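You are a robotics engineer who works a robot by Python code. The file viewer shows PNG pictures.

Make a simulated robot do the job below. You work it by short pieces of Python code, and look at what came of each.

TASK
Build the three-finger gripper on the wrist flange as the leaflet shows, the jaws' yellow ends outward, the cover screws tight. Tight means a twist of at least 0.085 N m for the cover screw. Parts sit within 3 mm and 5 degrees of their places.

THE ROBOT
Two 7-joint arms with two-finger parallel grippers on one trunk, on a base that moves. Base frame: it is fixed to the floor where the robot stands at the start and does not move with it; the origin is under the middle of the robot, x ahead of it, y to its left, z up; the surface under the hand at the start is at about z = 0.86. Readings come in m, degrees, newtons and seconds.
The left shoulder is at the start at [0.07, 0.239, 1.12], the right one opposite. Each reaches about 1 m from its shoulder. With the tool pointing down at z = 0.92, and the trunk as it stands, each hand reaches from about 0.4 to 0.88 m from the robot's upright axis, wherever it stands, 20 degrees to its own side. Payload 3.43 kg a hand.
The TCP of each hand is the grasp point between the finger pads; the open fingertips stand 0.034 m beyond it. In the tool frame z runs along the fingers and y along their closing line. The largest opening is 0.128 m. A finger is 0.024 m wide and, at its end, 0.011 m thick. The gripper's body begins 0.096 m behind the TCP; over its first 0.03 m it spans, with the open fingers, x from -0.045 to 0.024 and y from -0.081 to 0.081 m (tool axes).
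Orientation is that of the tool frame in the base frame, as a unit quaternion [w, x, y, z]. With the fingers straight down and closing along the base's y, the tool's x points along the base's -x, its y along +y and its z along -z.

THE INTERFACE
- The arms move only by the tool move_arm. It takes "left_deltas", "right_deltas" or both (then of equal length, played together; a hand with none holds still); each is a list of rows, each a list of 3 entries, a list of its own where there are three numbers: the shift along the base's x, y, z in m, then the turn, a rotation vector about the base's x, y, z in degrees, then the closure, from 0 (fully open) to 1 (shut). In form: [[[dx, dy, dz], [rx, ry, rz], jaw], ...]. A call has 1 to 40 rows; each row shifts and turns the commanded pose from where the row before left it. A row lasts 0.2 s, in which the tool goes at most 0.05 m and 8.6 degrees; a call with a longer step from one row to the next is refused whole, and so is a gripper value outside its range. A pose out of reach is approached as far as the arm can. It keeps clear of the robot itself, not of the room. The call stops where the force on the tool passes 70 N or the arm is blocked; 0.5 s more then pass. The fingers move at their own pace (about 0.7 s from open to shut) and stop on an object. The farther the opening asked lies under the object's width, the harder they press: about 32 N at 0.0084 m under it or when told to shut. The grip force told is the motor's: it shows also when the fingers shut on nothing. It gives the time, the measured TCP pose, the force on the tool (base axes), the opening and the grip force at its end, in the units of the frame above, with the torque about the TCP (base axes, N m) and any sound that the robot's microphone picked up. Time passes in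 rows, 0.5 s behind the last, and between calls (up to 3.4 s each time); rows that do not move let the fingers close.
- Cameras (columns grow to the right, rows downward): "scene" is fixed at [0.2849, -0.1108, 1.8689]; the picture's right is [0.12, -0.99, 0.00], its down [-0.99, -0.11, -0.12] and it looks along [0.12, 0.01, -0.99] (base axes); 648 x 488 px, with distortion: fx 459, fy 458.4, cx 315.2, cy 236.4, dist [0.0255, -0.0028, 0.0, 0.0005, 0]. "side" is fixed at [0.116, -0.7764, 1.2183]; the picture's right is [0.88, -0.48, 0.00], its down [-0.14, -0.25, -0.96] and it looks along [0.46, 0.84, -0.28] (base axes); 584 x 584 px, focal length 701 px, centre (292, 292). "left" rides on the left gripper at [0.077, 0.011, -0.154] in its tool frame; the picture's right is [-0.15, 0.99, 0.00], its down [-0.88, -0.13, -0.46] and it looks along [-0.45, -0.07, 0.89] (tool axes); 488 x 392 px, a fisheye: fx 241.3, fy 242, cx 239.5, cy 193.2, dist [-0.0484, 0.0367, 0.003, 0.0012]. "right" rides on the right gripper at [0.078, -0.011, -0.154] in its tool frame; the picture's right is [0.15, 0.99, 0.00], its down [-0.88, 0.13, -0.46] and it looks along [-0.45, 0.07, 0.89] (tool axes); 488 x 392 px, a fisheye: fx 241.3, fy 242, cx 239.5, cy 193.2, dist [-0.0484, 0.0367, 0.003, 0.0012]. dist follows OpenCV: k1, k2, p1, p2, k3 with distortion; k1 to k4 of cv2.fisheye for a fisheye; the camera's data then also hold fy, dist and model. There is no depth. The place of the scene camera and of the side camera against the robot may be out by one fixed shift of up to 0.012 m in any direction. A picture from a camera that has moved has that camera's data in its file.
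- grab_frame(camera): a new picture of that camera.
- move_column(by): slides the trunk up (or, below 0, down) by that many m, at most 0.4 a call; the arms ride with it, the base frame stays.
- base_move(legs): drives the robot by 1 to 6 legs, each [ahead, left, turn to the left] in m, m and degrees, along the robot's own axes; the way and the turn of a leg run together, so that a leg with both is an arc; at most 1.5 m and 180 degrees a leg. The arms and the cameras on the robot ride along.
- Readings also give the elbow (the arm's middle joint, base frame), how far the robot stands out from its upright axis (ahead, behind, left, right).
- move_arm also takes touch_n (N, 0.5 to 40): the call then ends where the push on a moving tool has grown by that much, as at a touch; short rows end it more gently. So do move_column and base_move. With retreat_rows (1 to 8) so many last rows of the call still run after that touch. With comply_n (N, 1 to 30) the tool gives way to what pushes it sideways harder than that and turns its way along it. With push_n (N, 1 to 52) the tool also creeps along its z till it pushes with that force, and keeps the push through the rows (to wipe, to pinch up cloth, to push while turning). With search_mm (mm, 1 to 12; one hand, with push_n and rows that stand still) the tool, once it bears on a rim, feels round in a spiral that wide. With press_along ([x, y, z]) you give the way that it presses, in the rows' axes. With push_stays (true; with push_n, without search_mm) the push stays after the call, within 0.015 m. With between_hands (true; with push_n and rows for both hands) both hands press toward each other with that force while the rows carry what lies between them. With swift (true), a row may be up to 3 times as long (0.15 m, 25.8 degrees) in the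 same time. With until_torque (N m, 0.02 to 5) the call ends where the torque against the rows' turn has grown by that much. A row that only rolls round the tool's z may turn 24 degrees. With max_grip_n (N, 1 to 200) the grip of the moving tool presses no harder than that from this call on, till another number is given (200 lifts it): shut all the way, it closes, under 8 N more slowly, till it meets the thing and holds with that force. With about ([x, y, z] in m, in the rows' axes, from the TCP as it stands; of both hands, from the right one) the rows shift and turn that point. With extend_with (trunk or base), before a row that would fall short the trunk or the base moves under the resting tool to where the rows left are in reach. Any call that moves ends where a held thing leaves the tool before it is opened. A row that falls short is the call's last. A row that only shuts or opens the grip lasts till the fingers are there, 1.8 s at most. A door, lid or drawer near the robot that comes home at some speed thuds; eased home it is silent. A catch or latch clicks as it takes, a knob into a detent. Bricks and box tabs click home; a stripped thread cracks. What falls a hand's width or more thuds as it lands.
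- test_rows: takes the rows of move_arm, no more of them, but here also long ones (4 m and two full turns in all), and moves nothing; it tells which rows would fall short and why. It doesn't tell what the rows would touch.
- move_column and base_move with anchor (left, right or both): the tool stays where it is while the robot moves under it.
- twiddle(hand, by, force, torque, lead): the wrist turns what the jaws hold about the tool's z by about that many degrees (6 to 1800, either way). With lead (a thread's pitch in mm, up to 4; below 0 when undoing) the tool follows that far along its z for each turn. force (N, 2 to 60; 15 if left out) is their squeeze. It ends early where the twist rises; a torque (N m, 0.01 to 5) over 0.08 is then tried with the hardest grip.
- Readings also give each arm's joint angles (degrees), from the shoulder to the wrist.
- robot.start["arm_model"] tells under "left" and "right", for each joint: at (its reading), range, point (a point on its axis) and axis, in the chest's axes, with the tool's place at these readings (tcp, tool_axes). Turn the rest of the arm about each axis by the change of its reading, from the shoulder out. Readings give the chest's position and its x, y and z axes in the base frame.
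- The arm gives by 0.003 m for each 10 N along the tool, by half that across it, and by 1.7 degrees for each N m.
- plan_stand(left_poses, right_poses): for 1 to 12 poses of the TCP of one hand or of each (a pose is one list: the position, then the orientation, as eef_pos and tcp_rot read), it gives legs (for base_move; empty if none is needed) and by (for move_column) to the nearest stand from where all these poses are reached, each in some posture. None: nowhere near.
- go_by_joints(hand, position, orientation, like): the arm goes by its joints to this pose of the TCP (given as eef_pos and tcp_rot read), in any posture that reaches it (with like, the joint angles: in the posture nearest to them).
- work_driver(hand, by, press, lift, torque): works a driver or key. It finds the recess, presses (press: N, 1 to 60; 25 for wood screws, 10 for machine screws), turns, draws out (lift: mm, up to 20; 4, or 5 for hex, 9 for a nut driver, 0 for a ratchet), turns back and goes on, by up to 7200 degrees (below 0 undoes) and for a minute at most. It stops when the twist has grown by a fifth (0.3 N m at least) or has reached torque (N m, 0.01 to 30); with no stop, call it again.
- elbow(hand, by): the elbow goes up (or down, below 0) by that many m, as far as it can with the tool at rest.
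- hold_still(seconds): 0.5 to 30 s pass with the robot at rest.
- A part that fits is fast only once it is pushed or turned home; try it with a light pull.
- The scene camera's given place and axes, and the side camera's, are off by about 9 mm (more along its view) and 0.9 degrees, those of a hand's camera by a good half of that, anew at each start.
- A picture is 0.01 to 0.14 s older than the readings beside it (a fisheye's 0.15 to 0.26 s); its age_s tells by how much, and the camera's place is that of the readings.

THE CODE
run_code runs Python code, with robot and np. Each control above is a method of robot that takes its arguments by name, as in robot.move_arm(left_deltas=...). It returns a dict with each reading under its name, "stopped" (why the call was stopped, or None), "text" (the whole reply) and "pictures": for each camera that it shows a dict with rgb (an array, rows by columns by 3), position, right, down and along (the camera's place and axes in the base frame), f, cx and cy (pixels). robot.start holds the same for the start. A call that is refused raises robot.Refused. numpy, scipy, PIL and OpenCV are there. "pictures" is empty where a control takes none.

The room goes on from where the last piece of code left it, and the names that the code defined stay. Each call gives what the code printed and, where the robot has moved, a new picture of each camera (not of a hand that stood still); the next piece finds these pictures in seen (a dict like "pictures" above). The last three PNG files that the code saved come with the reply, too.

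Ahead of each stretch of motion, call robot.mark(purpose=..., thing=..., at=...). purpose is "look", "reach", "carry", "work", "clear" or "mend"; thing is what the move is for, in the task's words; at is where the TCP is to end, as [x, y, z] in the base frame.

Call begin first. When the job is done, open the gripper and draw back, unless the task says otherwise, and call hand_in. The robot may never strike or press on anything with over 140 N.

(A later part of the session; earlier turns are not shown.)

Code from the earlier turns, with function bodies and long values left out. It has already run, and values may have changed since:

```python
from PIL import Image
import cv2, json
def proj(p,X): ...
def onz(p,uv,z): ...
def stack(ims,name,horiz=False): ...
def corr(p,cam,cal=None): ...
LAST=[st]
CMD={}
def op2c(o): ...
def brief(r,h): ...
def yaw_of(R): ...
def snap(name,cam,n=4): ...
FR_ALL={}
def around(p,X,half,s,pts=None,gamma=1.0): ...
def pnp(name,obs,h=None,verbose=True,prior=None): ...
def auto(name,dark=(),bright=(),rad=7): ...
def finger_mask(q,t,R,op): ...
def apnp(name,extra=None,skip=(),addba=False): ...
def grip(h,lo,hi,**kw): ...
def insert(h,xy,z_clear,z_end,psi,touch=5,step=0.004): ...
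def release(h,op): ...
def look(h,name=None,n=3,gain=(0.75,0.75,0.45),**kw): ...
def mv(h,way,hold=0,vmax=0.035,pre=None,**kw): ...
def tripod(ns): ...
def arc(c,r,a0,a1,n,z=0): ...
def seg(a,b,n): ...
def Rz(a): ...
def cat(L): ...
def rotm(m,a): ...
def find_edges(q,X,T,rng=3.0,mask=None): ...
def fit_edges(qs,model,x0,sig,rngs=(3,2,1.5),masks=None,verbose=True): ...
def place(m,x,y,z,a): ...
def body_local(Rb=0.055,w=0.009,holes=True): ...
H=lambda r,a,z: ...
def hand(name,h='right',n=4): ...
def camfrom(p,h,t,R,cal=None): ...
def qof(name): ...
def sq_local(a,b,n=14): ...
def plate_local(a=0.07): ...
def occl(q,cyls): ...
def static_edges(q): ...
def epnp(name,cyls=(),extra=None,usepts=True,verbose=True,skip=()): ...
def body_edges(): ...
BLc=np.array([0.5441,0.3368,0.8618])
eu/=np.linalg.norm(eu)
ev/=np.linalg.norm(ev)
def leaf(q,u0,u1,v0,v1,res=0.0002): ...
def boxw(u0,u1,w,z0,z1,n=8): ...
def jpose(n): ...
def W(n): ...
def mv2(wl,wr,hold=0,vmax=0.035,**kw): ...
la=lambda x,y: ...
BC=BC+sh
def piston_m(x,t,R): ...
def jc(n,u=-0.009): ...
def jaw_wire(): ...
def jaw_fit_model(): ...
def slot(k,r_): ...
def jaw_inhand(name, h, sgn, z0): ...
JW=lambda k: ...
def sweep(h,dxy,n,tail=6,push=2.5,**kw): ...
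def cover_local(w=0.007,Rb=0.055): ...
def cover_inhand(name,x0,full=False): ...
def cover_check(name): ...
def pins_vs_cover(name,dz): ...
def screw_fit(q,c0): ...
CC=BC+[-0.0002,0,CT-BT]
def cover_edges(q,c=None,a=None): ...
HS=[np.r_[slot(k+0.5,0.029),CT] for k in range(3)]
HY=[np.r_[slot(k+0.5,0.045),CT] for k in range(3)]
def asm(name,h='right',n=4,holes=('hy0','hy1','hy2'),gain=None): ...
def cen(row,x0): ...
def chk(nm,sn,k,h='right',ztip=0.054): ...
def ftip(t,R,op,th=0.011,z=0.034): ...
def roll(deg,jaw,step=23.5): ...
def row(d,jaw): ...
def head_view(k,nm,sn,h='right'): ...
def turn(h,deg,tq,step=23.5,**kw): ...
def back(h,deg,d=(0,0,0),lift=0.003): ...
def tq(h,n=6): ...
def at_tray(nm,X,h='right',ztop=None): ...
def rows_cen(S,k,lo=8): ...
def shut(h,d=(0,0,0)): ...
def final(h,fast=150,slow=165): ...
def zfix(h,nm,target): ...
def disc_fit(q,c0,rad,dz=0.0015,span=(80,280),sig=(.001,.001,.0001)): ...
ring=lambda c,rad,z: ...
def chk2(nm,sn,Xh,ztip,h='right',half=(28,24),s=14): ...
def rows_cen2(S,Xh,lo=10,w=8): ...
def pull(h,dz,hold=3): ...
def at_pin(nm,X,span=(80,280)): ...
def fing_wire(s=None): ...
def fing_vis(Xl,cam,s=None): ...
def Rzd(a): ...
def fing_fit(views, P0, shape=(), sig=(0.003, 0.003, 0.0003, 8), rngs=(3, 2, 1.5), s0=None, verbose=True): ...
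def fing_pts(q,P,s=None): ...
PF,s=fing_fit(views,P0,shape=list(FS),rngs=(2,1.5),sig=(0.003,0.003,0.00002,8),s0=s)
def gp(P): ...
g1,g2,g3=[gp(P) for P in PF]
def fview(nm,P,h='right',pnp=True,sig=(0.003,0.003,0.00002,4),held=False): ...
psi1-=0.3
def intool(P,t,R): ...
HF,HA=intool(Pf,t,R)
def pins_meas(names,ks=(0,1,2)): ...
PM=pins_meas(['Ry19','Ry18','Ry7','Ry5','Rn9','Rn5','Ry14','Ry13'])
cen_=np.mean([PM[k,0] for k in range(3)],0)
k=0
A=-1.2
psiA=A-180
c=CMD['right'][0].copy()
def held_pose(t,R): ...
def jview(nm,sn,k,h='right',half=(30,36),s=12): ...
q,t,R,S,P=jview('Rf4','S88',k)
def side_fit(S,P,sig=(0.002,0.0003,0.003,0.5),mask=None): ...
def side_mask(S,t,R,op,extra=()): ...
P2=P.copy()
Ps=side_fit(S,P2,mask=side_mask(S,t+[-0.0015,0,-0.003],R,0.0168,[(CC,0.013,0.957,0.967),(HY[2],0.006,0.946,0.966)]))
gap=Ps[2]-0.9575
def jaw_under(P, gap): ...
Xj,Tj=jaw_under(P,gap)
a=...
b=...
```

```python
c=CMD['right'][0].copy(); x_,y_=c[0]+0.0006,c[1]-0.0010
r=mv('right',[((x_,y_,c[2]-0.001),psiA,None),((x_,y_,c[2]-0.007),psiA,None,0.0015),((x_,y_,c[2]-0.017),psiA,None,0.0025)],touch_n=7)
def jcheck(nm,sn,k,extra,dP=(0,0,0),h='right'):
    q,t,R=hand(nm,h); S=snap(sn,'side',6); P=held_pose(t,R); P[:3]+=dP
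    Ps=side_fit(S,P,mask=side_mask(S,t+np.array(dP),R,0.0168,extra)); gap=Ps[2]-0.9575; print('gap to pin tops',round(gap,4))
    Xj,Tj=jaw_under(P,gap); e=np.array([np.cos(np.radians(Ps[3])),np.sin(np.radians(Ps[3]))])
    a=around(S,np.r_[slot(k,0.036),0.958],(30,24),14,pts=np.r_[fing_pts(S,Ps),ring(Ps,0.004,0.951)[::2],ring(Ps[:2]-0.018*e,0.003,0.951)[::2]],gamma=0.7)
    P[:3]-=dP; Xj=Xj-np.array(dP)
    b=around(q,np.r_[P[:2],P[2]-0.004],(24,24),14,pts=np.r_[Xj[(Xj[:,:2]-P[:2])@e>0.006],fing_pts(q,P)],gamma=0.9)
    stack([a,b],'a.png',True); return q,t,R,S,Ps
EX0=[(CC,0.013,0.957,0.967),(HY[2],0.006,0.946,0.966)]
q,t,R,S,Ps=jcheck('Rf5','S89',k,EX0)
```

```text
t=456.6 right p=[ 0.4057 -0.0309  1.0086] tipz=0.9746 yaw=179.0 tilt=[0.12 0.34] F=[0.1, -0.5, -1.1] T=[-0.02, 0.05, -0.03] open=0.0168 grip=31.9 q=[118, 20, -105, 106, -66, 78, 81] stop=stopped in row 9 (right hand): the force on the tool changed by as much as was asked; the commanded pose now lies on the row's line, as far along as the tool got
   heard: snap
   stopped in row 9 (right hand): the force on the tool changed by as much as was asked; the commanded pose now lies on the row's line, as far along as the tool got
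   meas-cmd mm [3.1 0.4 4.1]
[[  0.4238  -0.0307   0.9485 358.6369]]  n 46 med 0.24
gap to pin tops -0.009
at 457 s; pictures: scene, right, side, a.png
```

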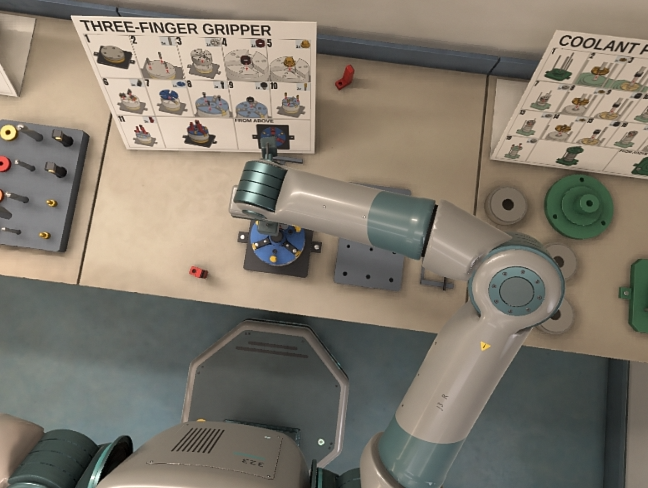

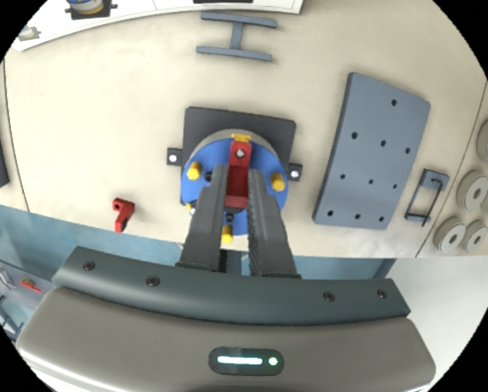

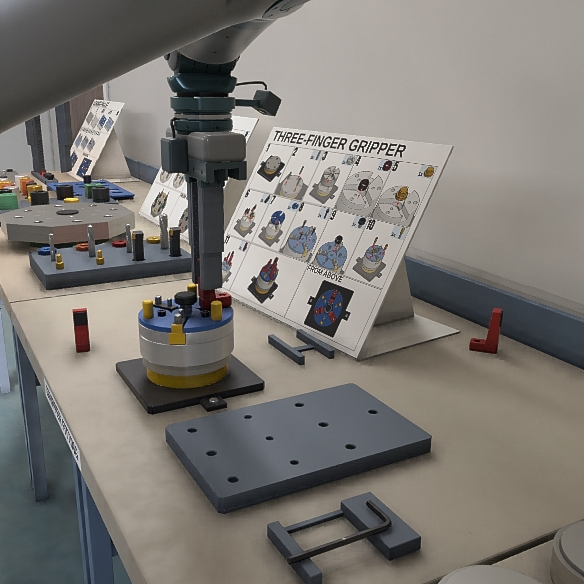

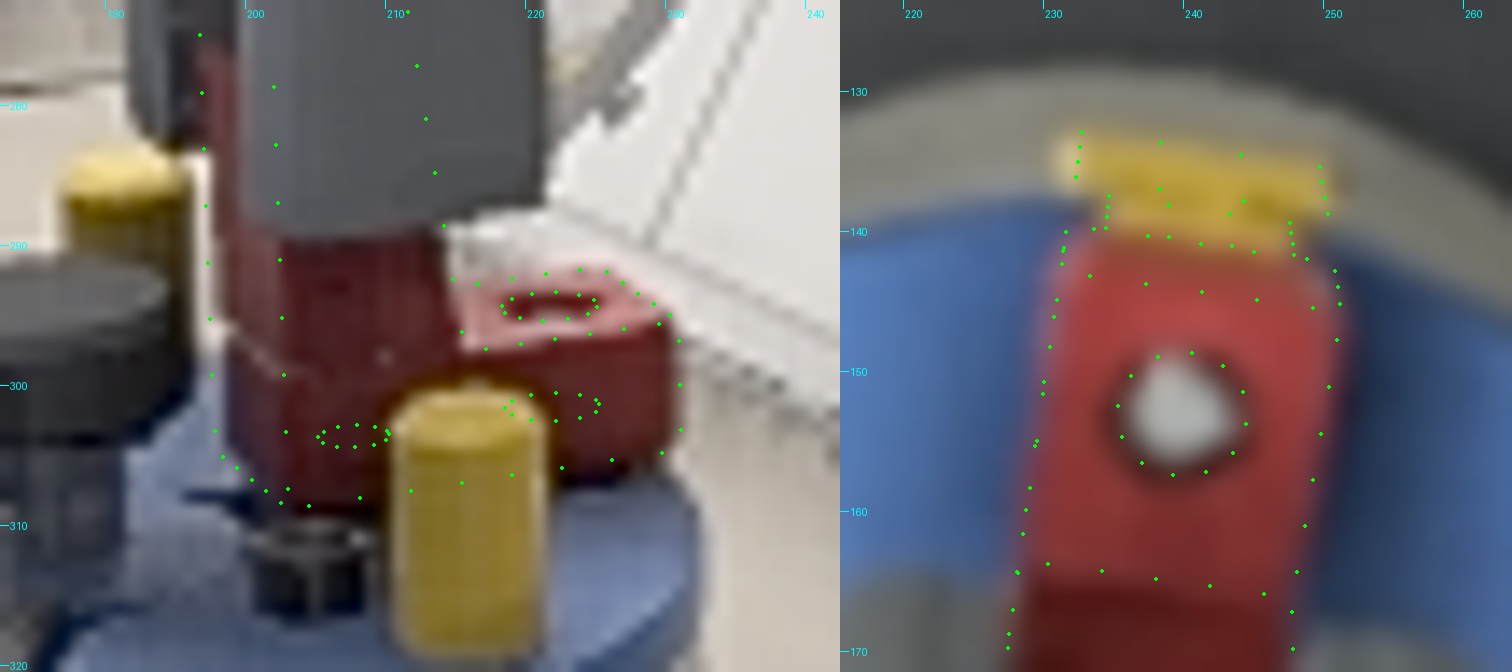

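```python
robot.mark(purpose='work',thing='first red finger',at=[0.4045,-0.03,1.009])
r=pull('right',0.0018,hold=2)
q,t,R,S,Ps=jcheck('Rf6','S90',k,EX0)
```

```text
t=457.5 right p=[ 0.4042 -0.0308  1.009 ] tipz=0.9750 yaw=179.1 tilt=[0.   0.34] F=[0.0, -0.7, -2.0] T=[-0.07, 0.0, 0.02] open=0.0168 grip=32.0 q=[118, 20, -105, 107, -66, 78, 82] stop=None
   mean F [-0.09, -0.43, -1.91]
[[  0.423   -0.0304   0.949  358.8174]]  n 42 med 0.26
gap to pin tops -0.0085
at 458 s; pictures: scene, side, a.png
```

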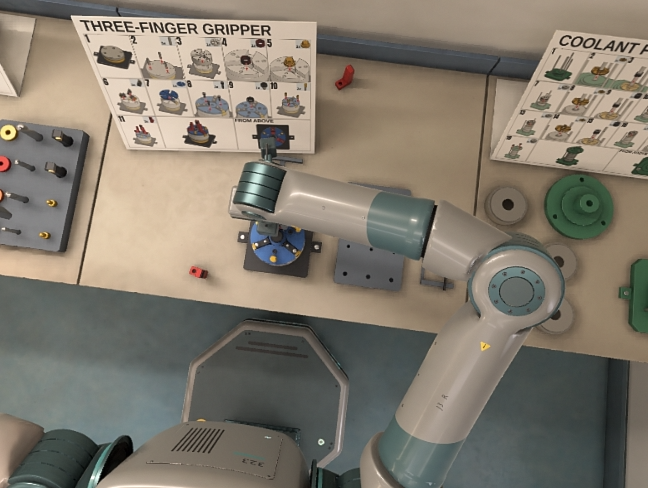

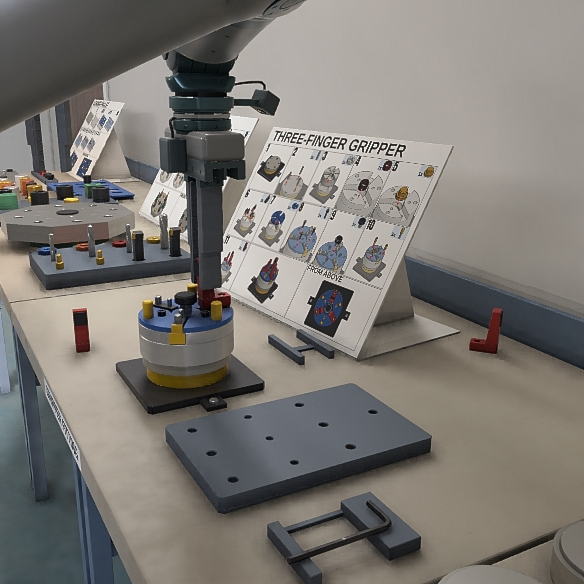

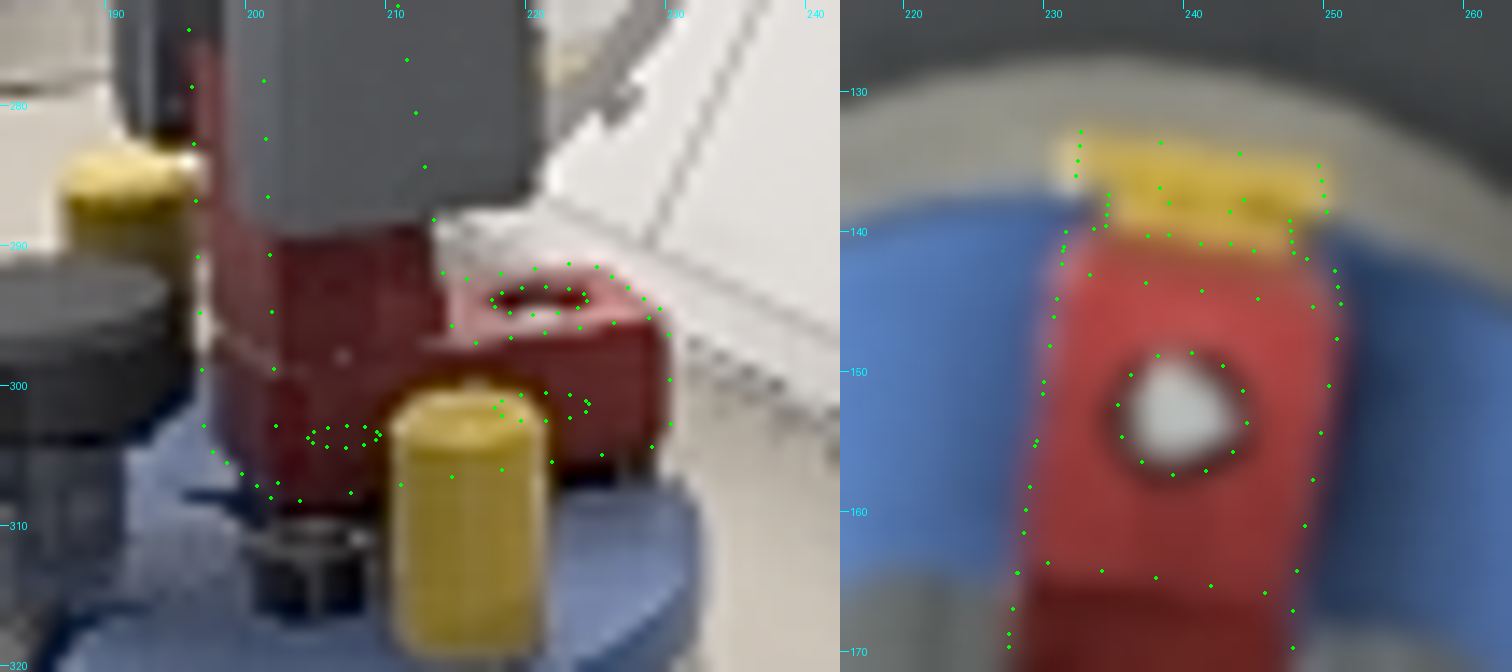

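```python
robot.mark(purpose='clear',thing='first red finger',at=[0.404,-0.03,1.05])
release('right',0.031)
c=CMD['right'][0].copy(); psi2=PF[1,3]-180
robot.mark(purpose='reach',thing='second red finger',at=[float(g2[0]),float(g2[1]),0.921])
r=mv('right',[((c[0],c[1],1.046),psiA,None,0.02),((0.385,0.005,1.052),-167,op2c(0.034)),((0.315,0.095,1.020),-120,None),((g2[0]+0.002,g2[1]-0.005,0.988),psi2-3,None),((g2[0]-0.001,g2[1]-0.001,0.975),psi2,None),((g2[0]-0.001,g2[1]-0.001,0.961),psi2,None,0.008)],hold=1)
q,t,R,Pf,G=fview('Rf7',[PF[1,0],PF[1,1],0.860,PF[1,3]])
```

```text
t=458.1 right p=[ 0.4036 -0.0302  1.012 ] tipz=0.9780 yaw=178.9 tilt=[0.   0.34] F=[-0.4, -0.4, 0.0] T=[0.03, 0.02, 0.0] open=0.0311 grip=0.1 q=[118, 20, -105, 106, -66, 78, 82] stop=None
t=461.8 right p=[0.2865 0.1268 0.9594] tipz=0.9254 yaw=-100.6 tilt=[0.18 0.15] F=[0.6, 0.4, -0.3] T=[0.02, 0.03, 0.01] open=0.0339 grip=0.0 q=[108, -1, -94, 110, -75, 80, 29] stop=None
   meas-cmd mm [-1.4  0.7 -1.6]
Rf7 tcp [0.2864 0.1275 0.9595] yaw -100.61 vs reading [0.5 0.2 0. ] vs cmd [-1.5  1.4 -1.5] edges 14 pts 1 med 0.09
[[ 0.2925  0.1457  0.86   80.3178]]  n 92 med 0.19
grip point in tool mm [-0.7  3.4 99.5] d base [ 2.8 -1.1] dyaw 0.93
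at 462 s; pictures: scene, right, side, a.png
```

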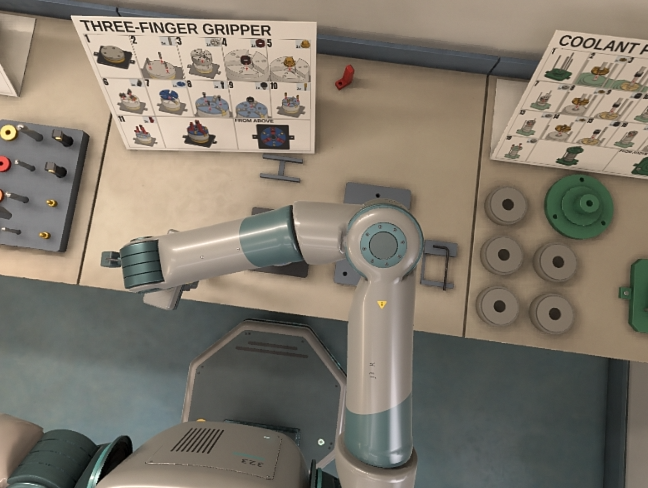

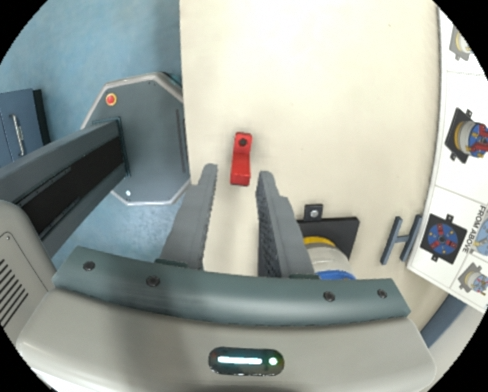

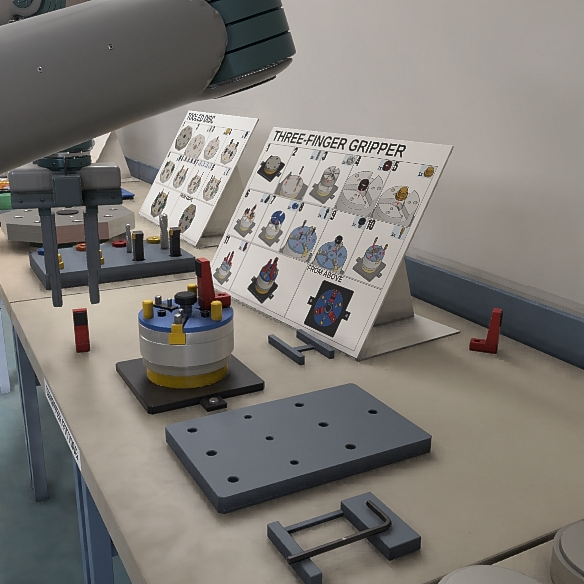

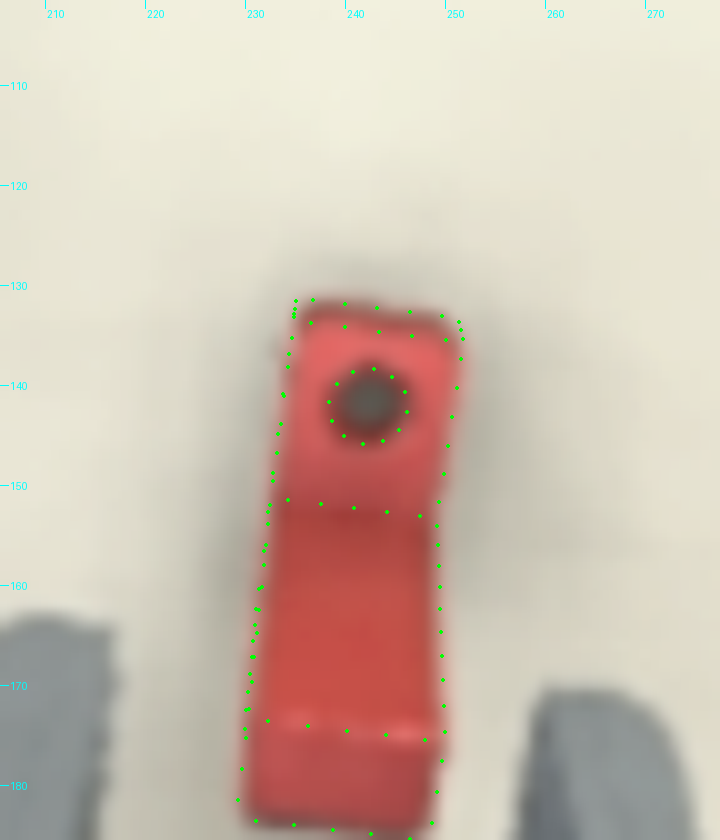

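```python
c=CMD['right'][0].copy(); psi2+=0.8
r=mv('right',[((c[0]+0.0026,c[1]-0.0009,0.950),psi2,None,0.011),((c[0]+0.0026,c[1]-0.0009,0.922),psi2,None,0.010)],hold=1)
q,t,R,Pf,G=fview('Rf8',Pf)
o=R.T@(G-t); assert abs(o[0])<0.003 and abs(o[1])<0.002
grip('right',0.014,0.020)
q,t,R,Pf,G=fview('Rf9',Pf,sig=(0.002,0.002,0.0002,3))
HF,HA=intool(Pf,t,R); print('hole (bottom) in tool',np.round(HF*1e3,1),HA)
```

```text
t=463.4 right p=[0.2877 0.1261 0.9213] tipz=0.8873 yaw=-99.7 tilt=[0.11 0.4 ] F=[0.3, 0.0, 0.2] T=[0.01, -0.03, -0.04] open=0.0339 grip=0.0 q=[105, -1, -98, 110, -79, 78, 29] stop=None
   meas-cmd mm [-2.8  0.9 -0.7]
Rf8 tcp [0.2882 0.1266 0.9215] yaw -99.71 vs reading [ 0.3 -0.2  0.1] vs cmd [-2.2  1.4 -0.5] edges 15 pts 1 med 0.06
[[ 0.292   0.1461  0.86   80.0045]]  n 86 med 0.15
grip point in tool mm [ 0.2  0.6 61.5] d base [0.4 0.3] dyaw -0.29
t=464.0 right p=[0.2878 0.1259 0.9212] tipz=0.8872 yaw=-99.7 tilt=[0.03 0.32] F=[0.4, 0.0, -0.2] T=[0.02, -0.01, 0.02] open=0.017 grip=31.8 q=[105, -1, -98, 110, -79, 78, 29] stop=None
Rf9 tcp [0.2877 0.1263 0.9212] yaw -99.72 vs reading [-0.3 -0.3 -0.1] vs cmd [-2.8  1.1 -0.8] edges 14 pts 1 med 0.09
[[ 0.2913  0.146   0.8601 79.7546]]  n 50 med 0.22
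grip point in tool mm [ 0.5  0.4 61.1] d base [0.1 0.5] dyaw -0.53
hole (bottom) in tool [20.   0.6 61.1] 179.4705081479578
at 464 s; pictures: scene, right, side, a.png
```

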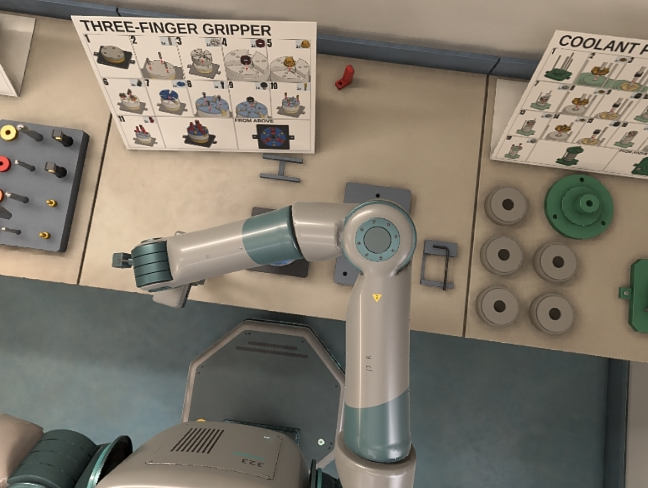

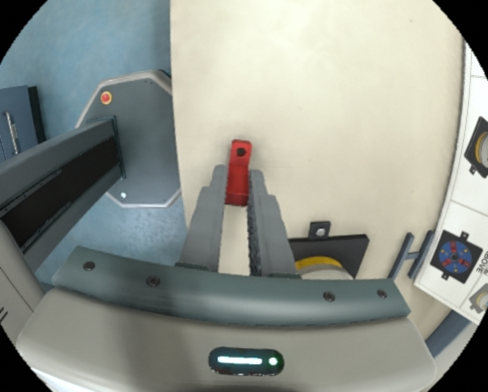

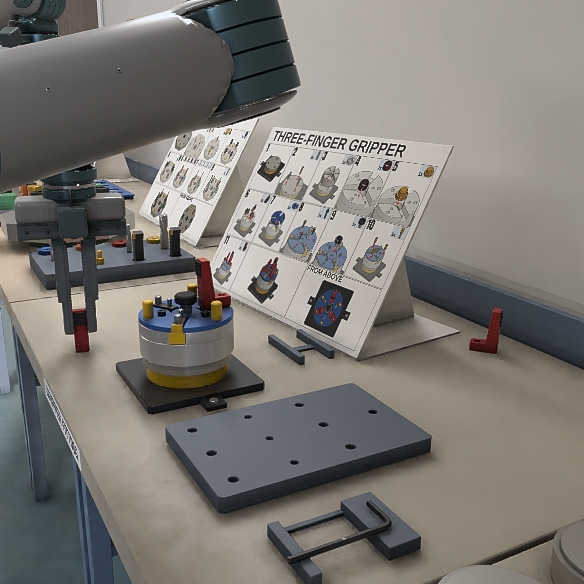

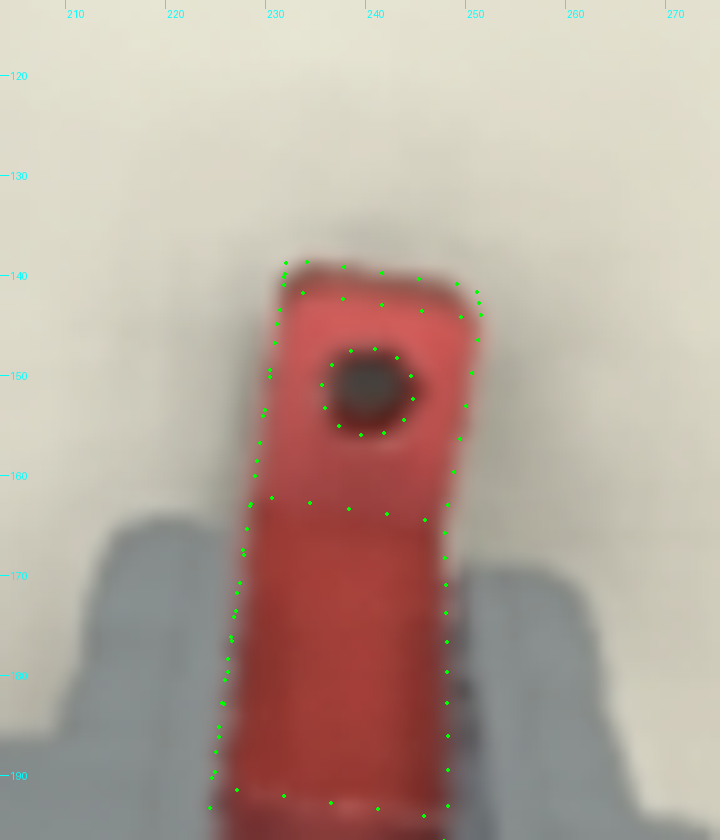

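```python
k=1; A=118.5; psiA=A-180+0.3
robot.mark(purpose='carry',thing='second red finger',at=[0.3663,-0.0076,1.009])
c=CMD['right'][0].copy()
r=mv('right',[((c[0],c[1],0.947),psi2,None,0.015),((0.303,0.105,1.015),-88,None),((0.335,0.048,1.044),-70,None),((0.364,-0.005,1.044),psiA,None),((0.3660,-0.0090,1.035),psiA,None),((0.3660,-0.0090,1.0230),psiA,None,0.005)],hold=1)
EX1=[(CC,0.013,0.946,0.967),(HY[1],0.006,0.946,0.966),(HS[1],0.005,0.946,0.952)]
q,t,R,S,Ps=jcheck('Rf10','S91',k,EX1)
```

```text
t=467.2 right p=[ 0.3643 -0.0089  1.0219] tipz=0.9879 yaw=-61.3 tilt=[0.12 0.2 ] F=[0.6, -0.3, -0.9] T=[0.01, -0.01, -0.01] open=0.017 grip=32.4 q=[106, 19, -87, 111, -73, 92, -26] stop=None
   meas-cmd mm [-1.7  0.1 -1.1]
[[  0.3552   0.0102   0.9604 118.2009]]  n 42 med 0.15
gap to pin tops 0.0029
at 467 s; pictures: scene, right, side, a.png
```

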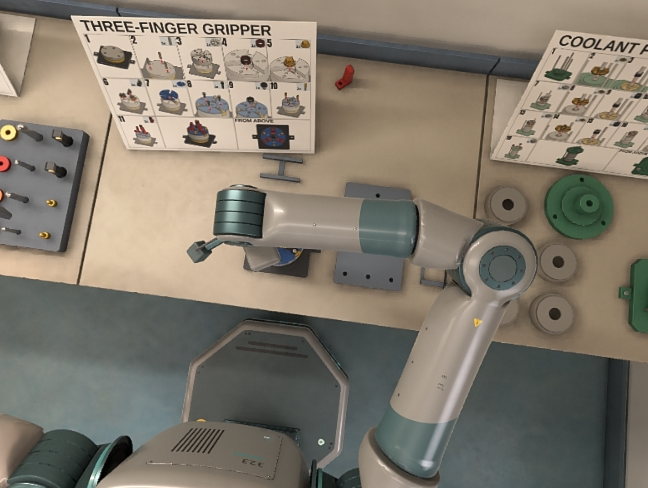

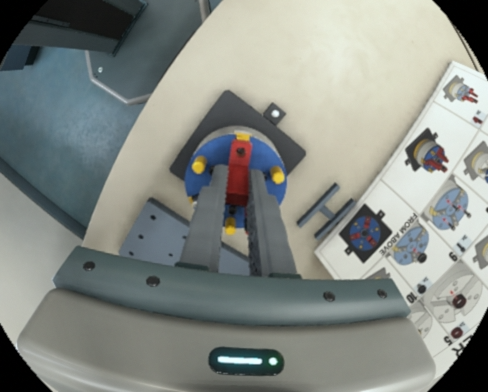

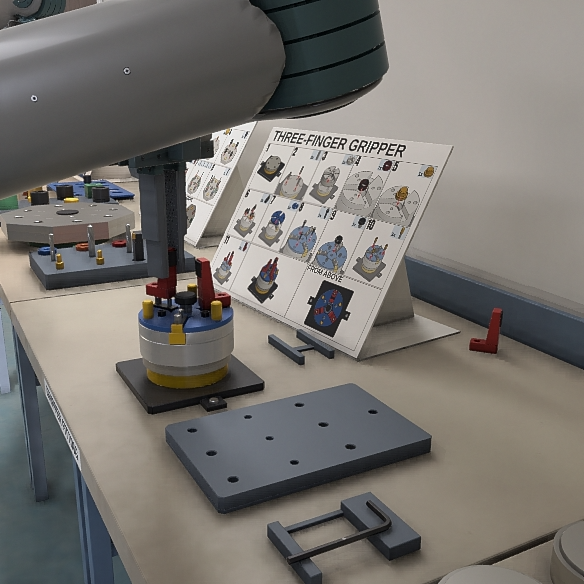

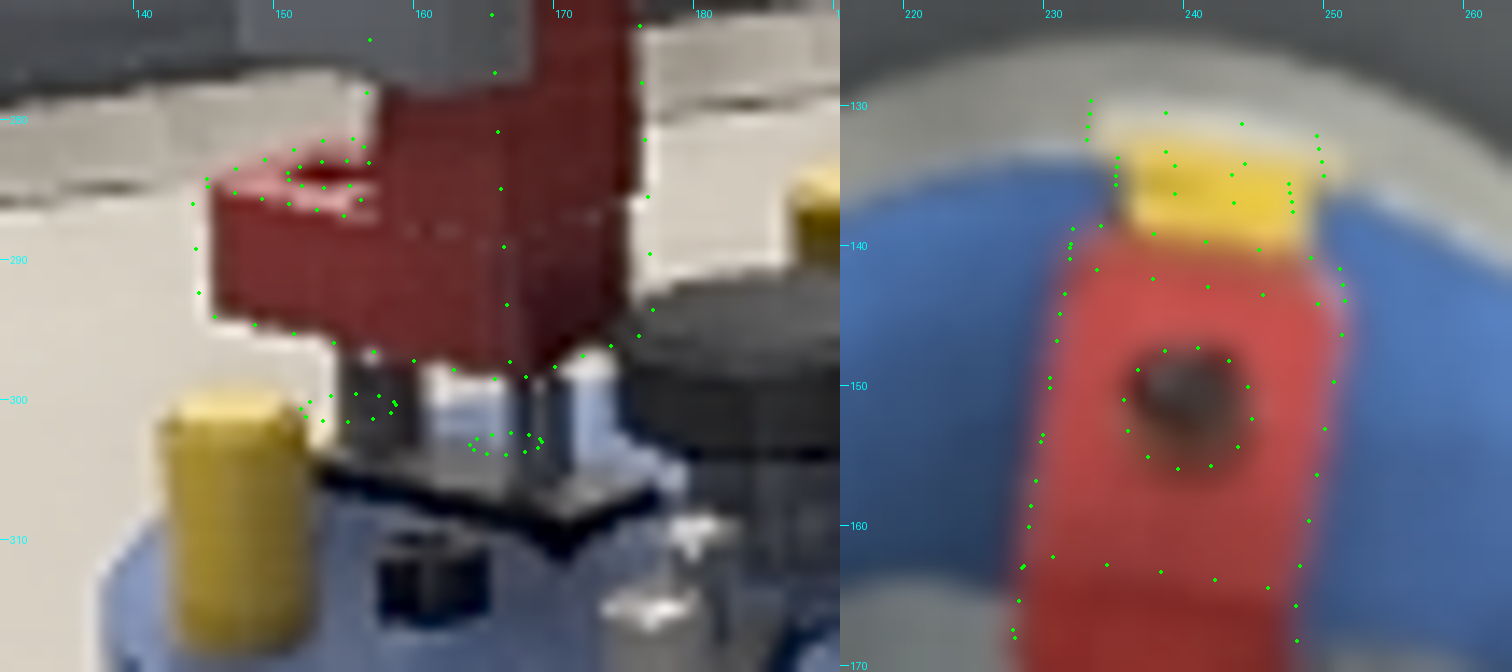

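```python
c=CMD['right'][0].copy()
r=mv('right',[((c[0]+0.0023,c[1]-0.0019,c[2]-0.0005),psiA,None)],hold=1)
q,t,R,S,Ps=jcheck('Rf11','S92',k,EX1)
```

```text
t=468.0 right p=[ 0.3662 -0.0098  1.0226] tipz=0.9886 yaw=-61.4 tilt=[-0.04  0.16] F=[0.1, 0.2, 0.1] T=[0.03, 0.02, 0.01] open=0.017 grip=32.0 q=[106, 19, -87, 111, -73, 92, -26] stop=None
   meas-cmd mm [-2.1  1.1  0.1]
[[  0.3578   0.0073   0.9604 118.0107]]  n 44 med 0.38
gap to pin tops 0.0029
at 468 s; pictures: scene, side, a.png
```

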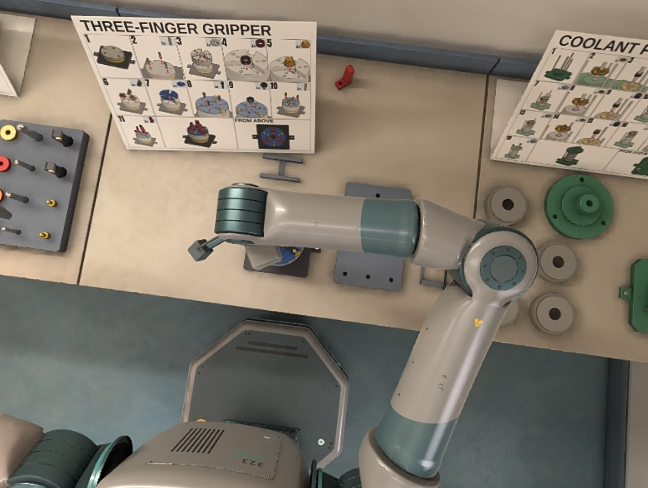

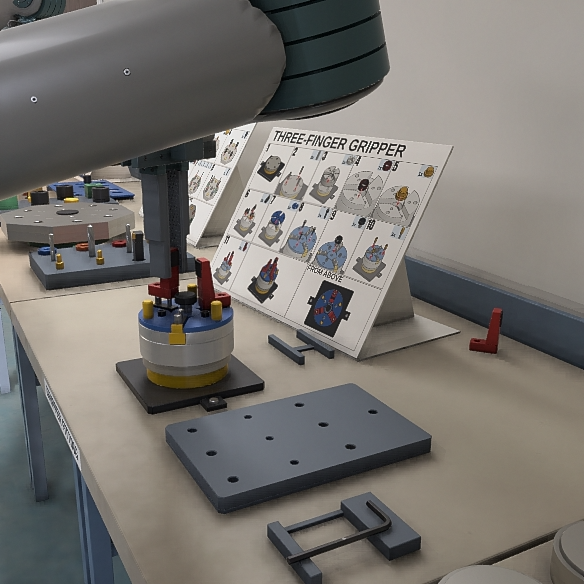

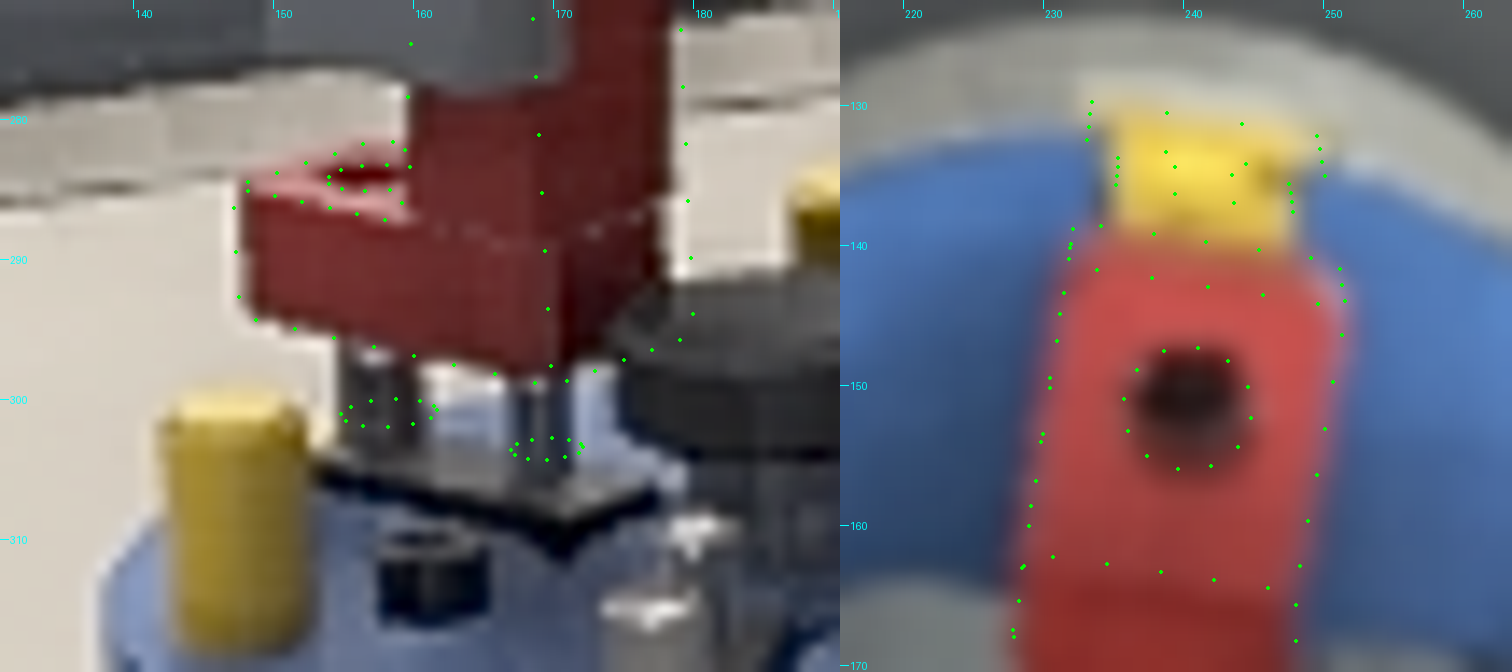

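```python
c=CMD['right'][0].copy(); x_,y_=c[0],c[1]
r=mv('right',[((x_,y_,c[2]-0.007),psiA,None,0.0015),((x_,y_,c[2]-0.017),psiA,None,0.0025)],touch_n=7)
q,t,R,S,Ps=jcheck('Rf12','S93',k,EX1)
```

```text
t=470.6 right p=[ 0.3664 -0.0097  1.0093] tipz=0.9753 yaw=-61.4 tilt=[-0.04  0.16] F=[-0.6, -0.1, 0.5] T=[0.0, -0.02, -0.03] open=0.017 grip=32.6 q=[105, 19, -88, 111, -74, 91, -26] stop=stopped in row 9 (right hand): the force on the tool changed by as much as was asked; the commanded pose now lies on the row's line, as far along as the tool got
   heard: snap
   stopped in row 9 (right hand): the force on the tool changed by as much as was asked; the commanded pose now lies on the row's line, as far along as the tool got
   meas-cmd mm [-1.9  1.2  3.8]
[[  0.3576   0.0085   0.9486 118.2268]]  n 35 med 0.23
gap to pin tops -0.0089
at 471 s; pictures: scene, right, side, a.png
```

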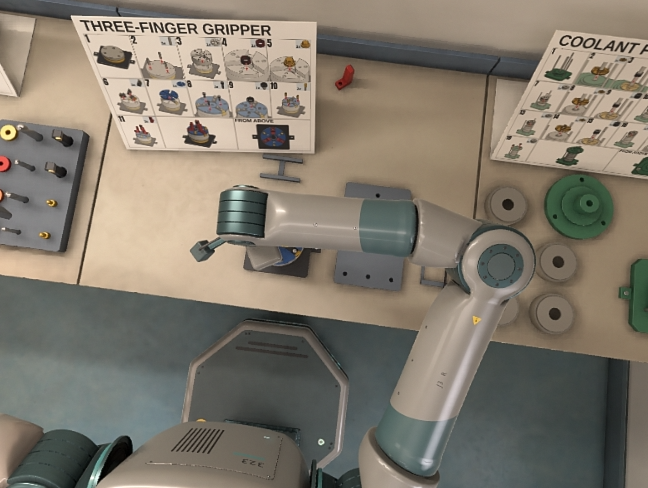

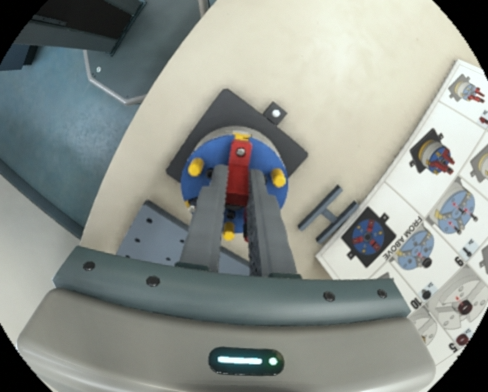

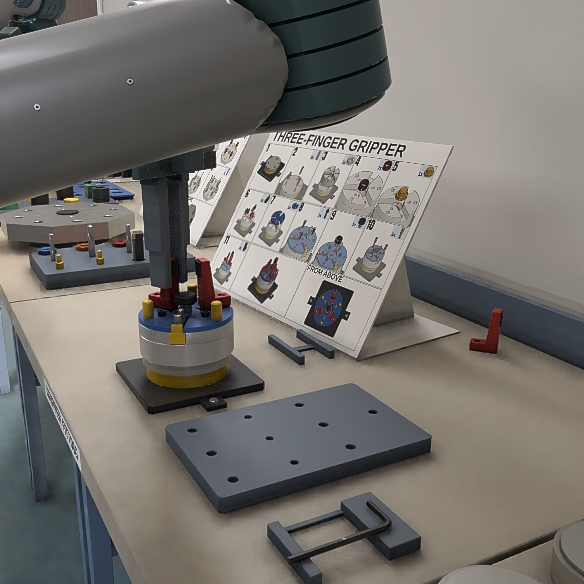

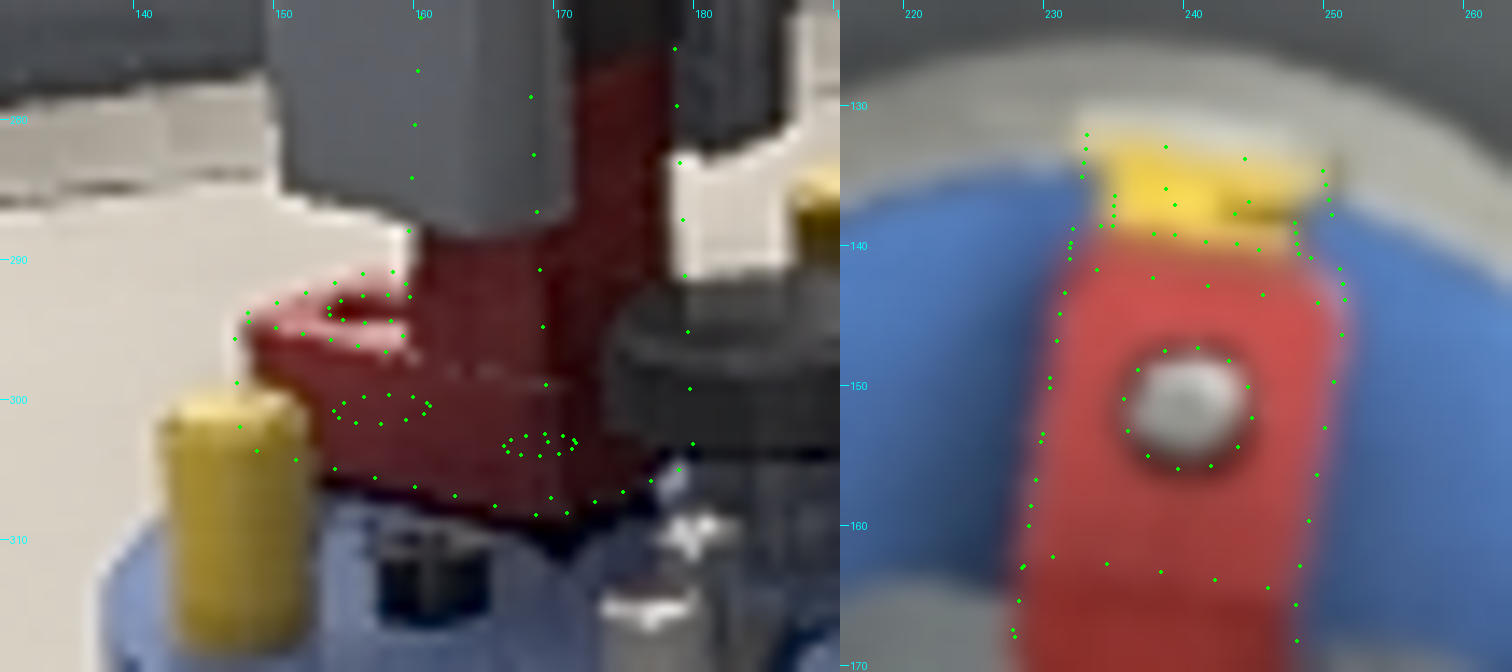

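```python
robot.mark(purpose='work',thing='second red finger',at=[0.3656,-0.0083,1.0095])
d=np.array([-0.0007,0.0013,0.0]); 
r=robot.move_arm(right_deltas=row(d/2,1.0)*2+row((0,0,0.001),1.0)*2+row((0,0,0),1.0)*2); LAST[0]=r; brief(r,'right'); print(r.get('right_mean force')); CMD['right'][0]+=d+[0,0,0.002]
q,t,R,S,Ps=jcheck('Rf13','S94',k,EX1)
```

```text
t=471.8 right p=[ 0.3666 -0.0098  1.0098] tipz=0.9758 yaw=-61.4 tilt=[-0.14  0.22] F=[-0.2, 1.0, -4.5] T=[-0.02, -0.03, 0.02] open=0.017 grip=32.1 q=[105, 19, -88, 111, -74, 91, -26] stop=None
[-0.8, 0.59, -3.84]
[[  0.3577   0.0084   0.9489 118.1704]]  n 34 med 0.28
gap to pin tops -0.0086
at 472 s; pictures: scene, side, a.png
```

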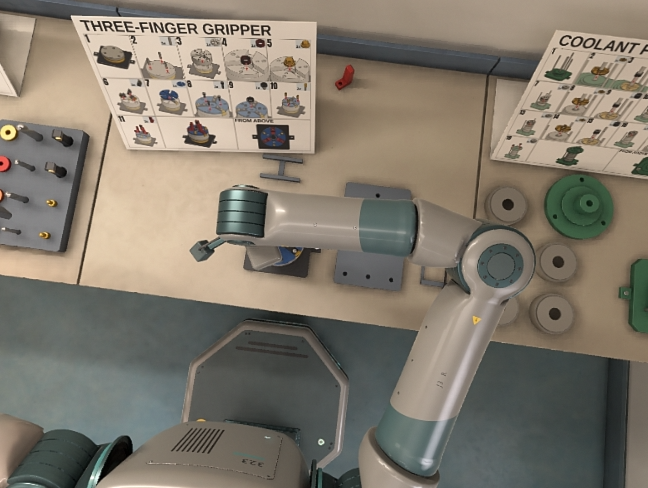

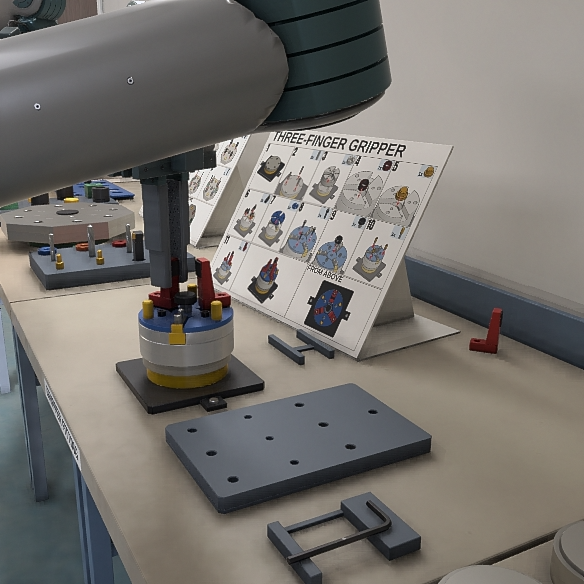

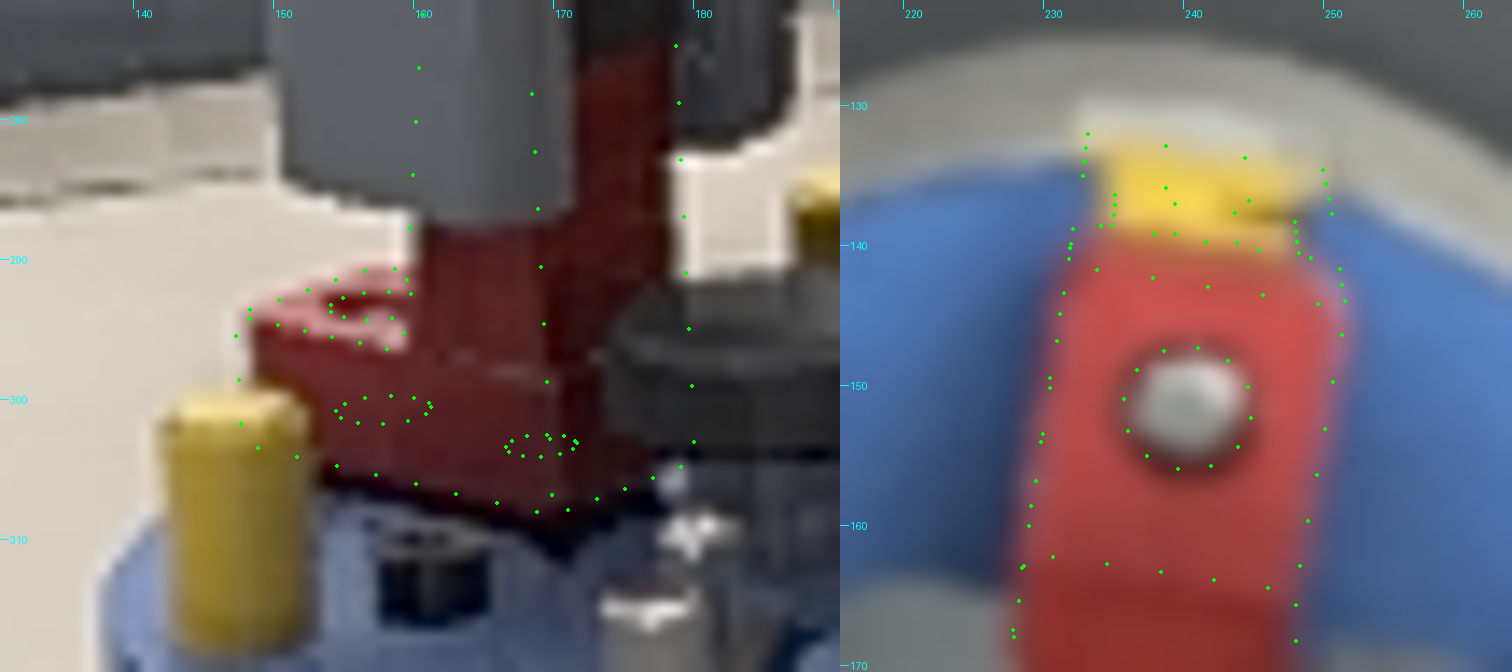

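```python
def radial(nm,h='right'):
    q,t,R=hand(nm,h); P=held_pose(t,R)
    m=cv2.dilate(finger_mask(q,t,R,LAST[0][h+'_opening']+0.001),np.ones((5,5),np.uint8))
    Xl,_=fing_wire(); cv2.fillConvexPoly(m,cv2.convexHull(np.round(proj(q,Xl@Rzd(P[3]).T+P[:3])).astype(np.int32)),1); m=cv2.dilate(m,np.ones((5,5),np.uint8))
    zc=P[2]-0.0027
    def mdl(x): return cat([arc(x[:2],RC,P[3]+13,P[3]+42,12,zc),arc(x[:2],RC,P[3]-42,P[3]-13,12,zc),arc(x[:2],RC,P[3]+75,P[3]+105,10,zc),arc(x[:2],RC,P[3]-105,P[3]-75,10,zc)])
    c_=fit_edges(q,mdl,CC[:2],[.003,.003],rngs=(4,2,1.5),masks=m)
    d=P[:2]-c_; print('r',np.linalg.norm(d).round(4),'angle',np.degrees(np.arctan2(d[1],d[0])).round(1),'finger angle',round(P[3],1))
    around(q,np.r_[c_,zc],(65,60),7,pts=mdl(c_)[0],gamma=0.9).save('a.png')
RC=0.055
radial('Rf14')
```

```text
fit [ 0.3769 -0.0295] n 36 med res px 0.17
r 0.0429 angle 117.9 finger angle 118.1
at 472 s; pictures: a.png
```

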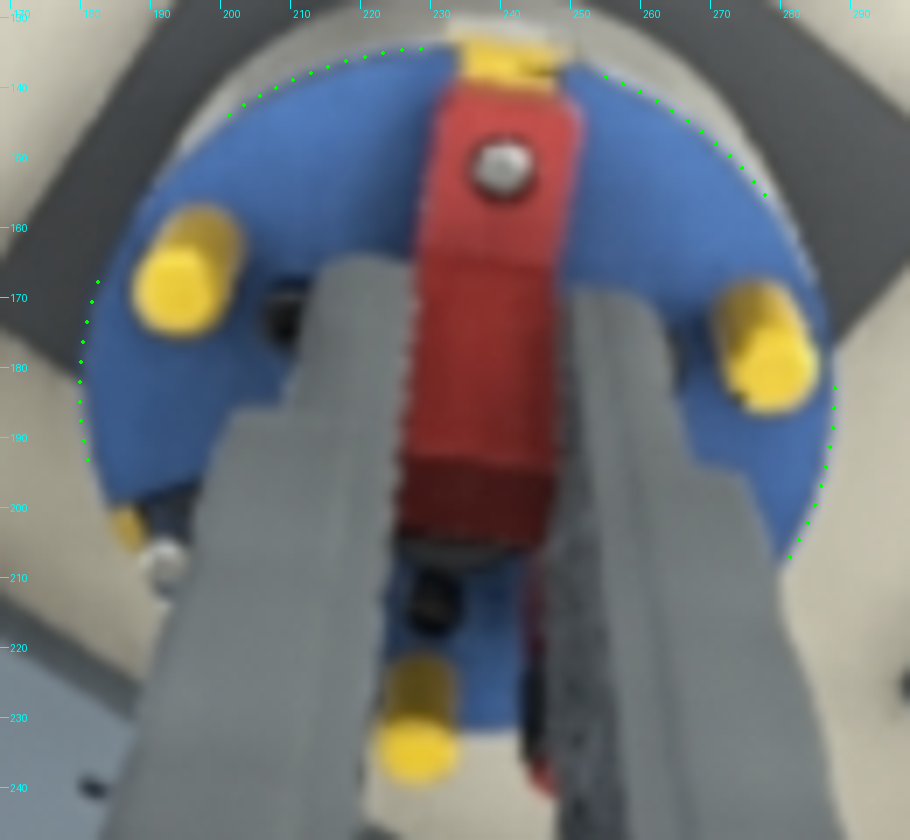

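```python
Sx=corr(FR_ALL['S94'][1],'side')
ray=lambda q,uv: onz(q,np.array(uv,float),0.0).ravel()
def onleaf(q,uv):
    p0=np.array(q['position']); d=ray(q,uv)-p0; n=np.cross(eu,ev); X=p0+d*((BLc-p0)@n)/(d@n); return (X-BLc)@eu,(X-BLc)@ev
u,v=onleaf(Sx,(328,307)); print(u,v)
ims=[];RE={}
for nm in('S94','Rk12','Rk13','Rf1','Rf3','Rf9','Ry1','Rn1'):
    qq=qof(nm)[0]; im=leaf(qq,u-0.035,u+0.035,v-0.035,v+0.035,res=0.00016); RE[nm]=im; ims.append(Image.fromarray(im))
stack([stack(ims[:4],None,True),stack(ims[4:],None,True)],'a.png')
```

```text
Traceback (most recent call last):
  File "code177", line 2, in <lambda>
    ray=lambda q,uv: onz(q,np.array(uv,float),0.0).ravel()
                     ~~~^^^^^^^^^^^^^^^^^^^^^^^^^^
  File "code3", line 42, in onz
    v=ray(p,uv); return p['position']+v*(z-p['position'][2])/v[2]
  File "code177", line 2, in <lambda>
    ray=lambda q,uv: onz(q,np.array(uv,float),0.0).ravel()
                     ~~~^^^^^^^^^^^^^^^^^^^^^^^^^^
  File "code3", line 42, in onz
    v=ray(p,uv); return p['position']+v*(z-p['position'][2])/v[2]
RecursionError: maximum recursion depth exceeded
at 472 s; pictures: none, as the robot has not moved
```

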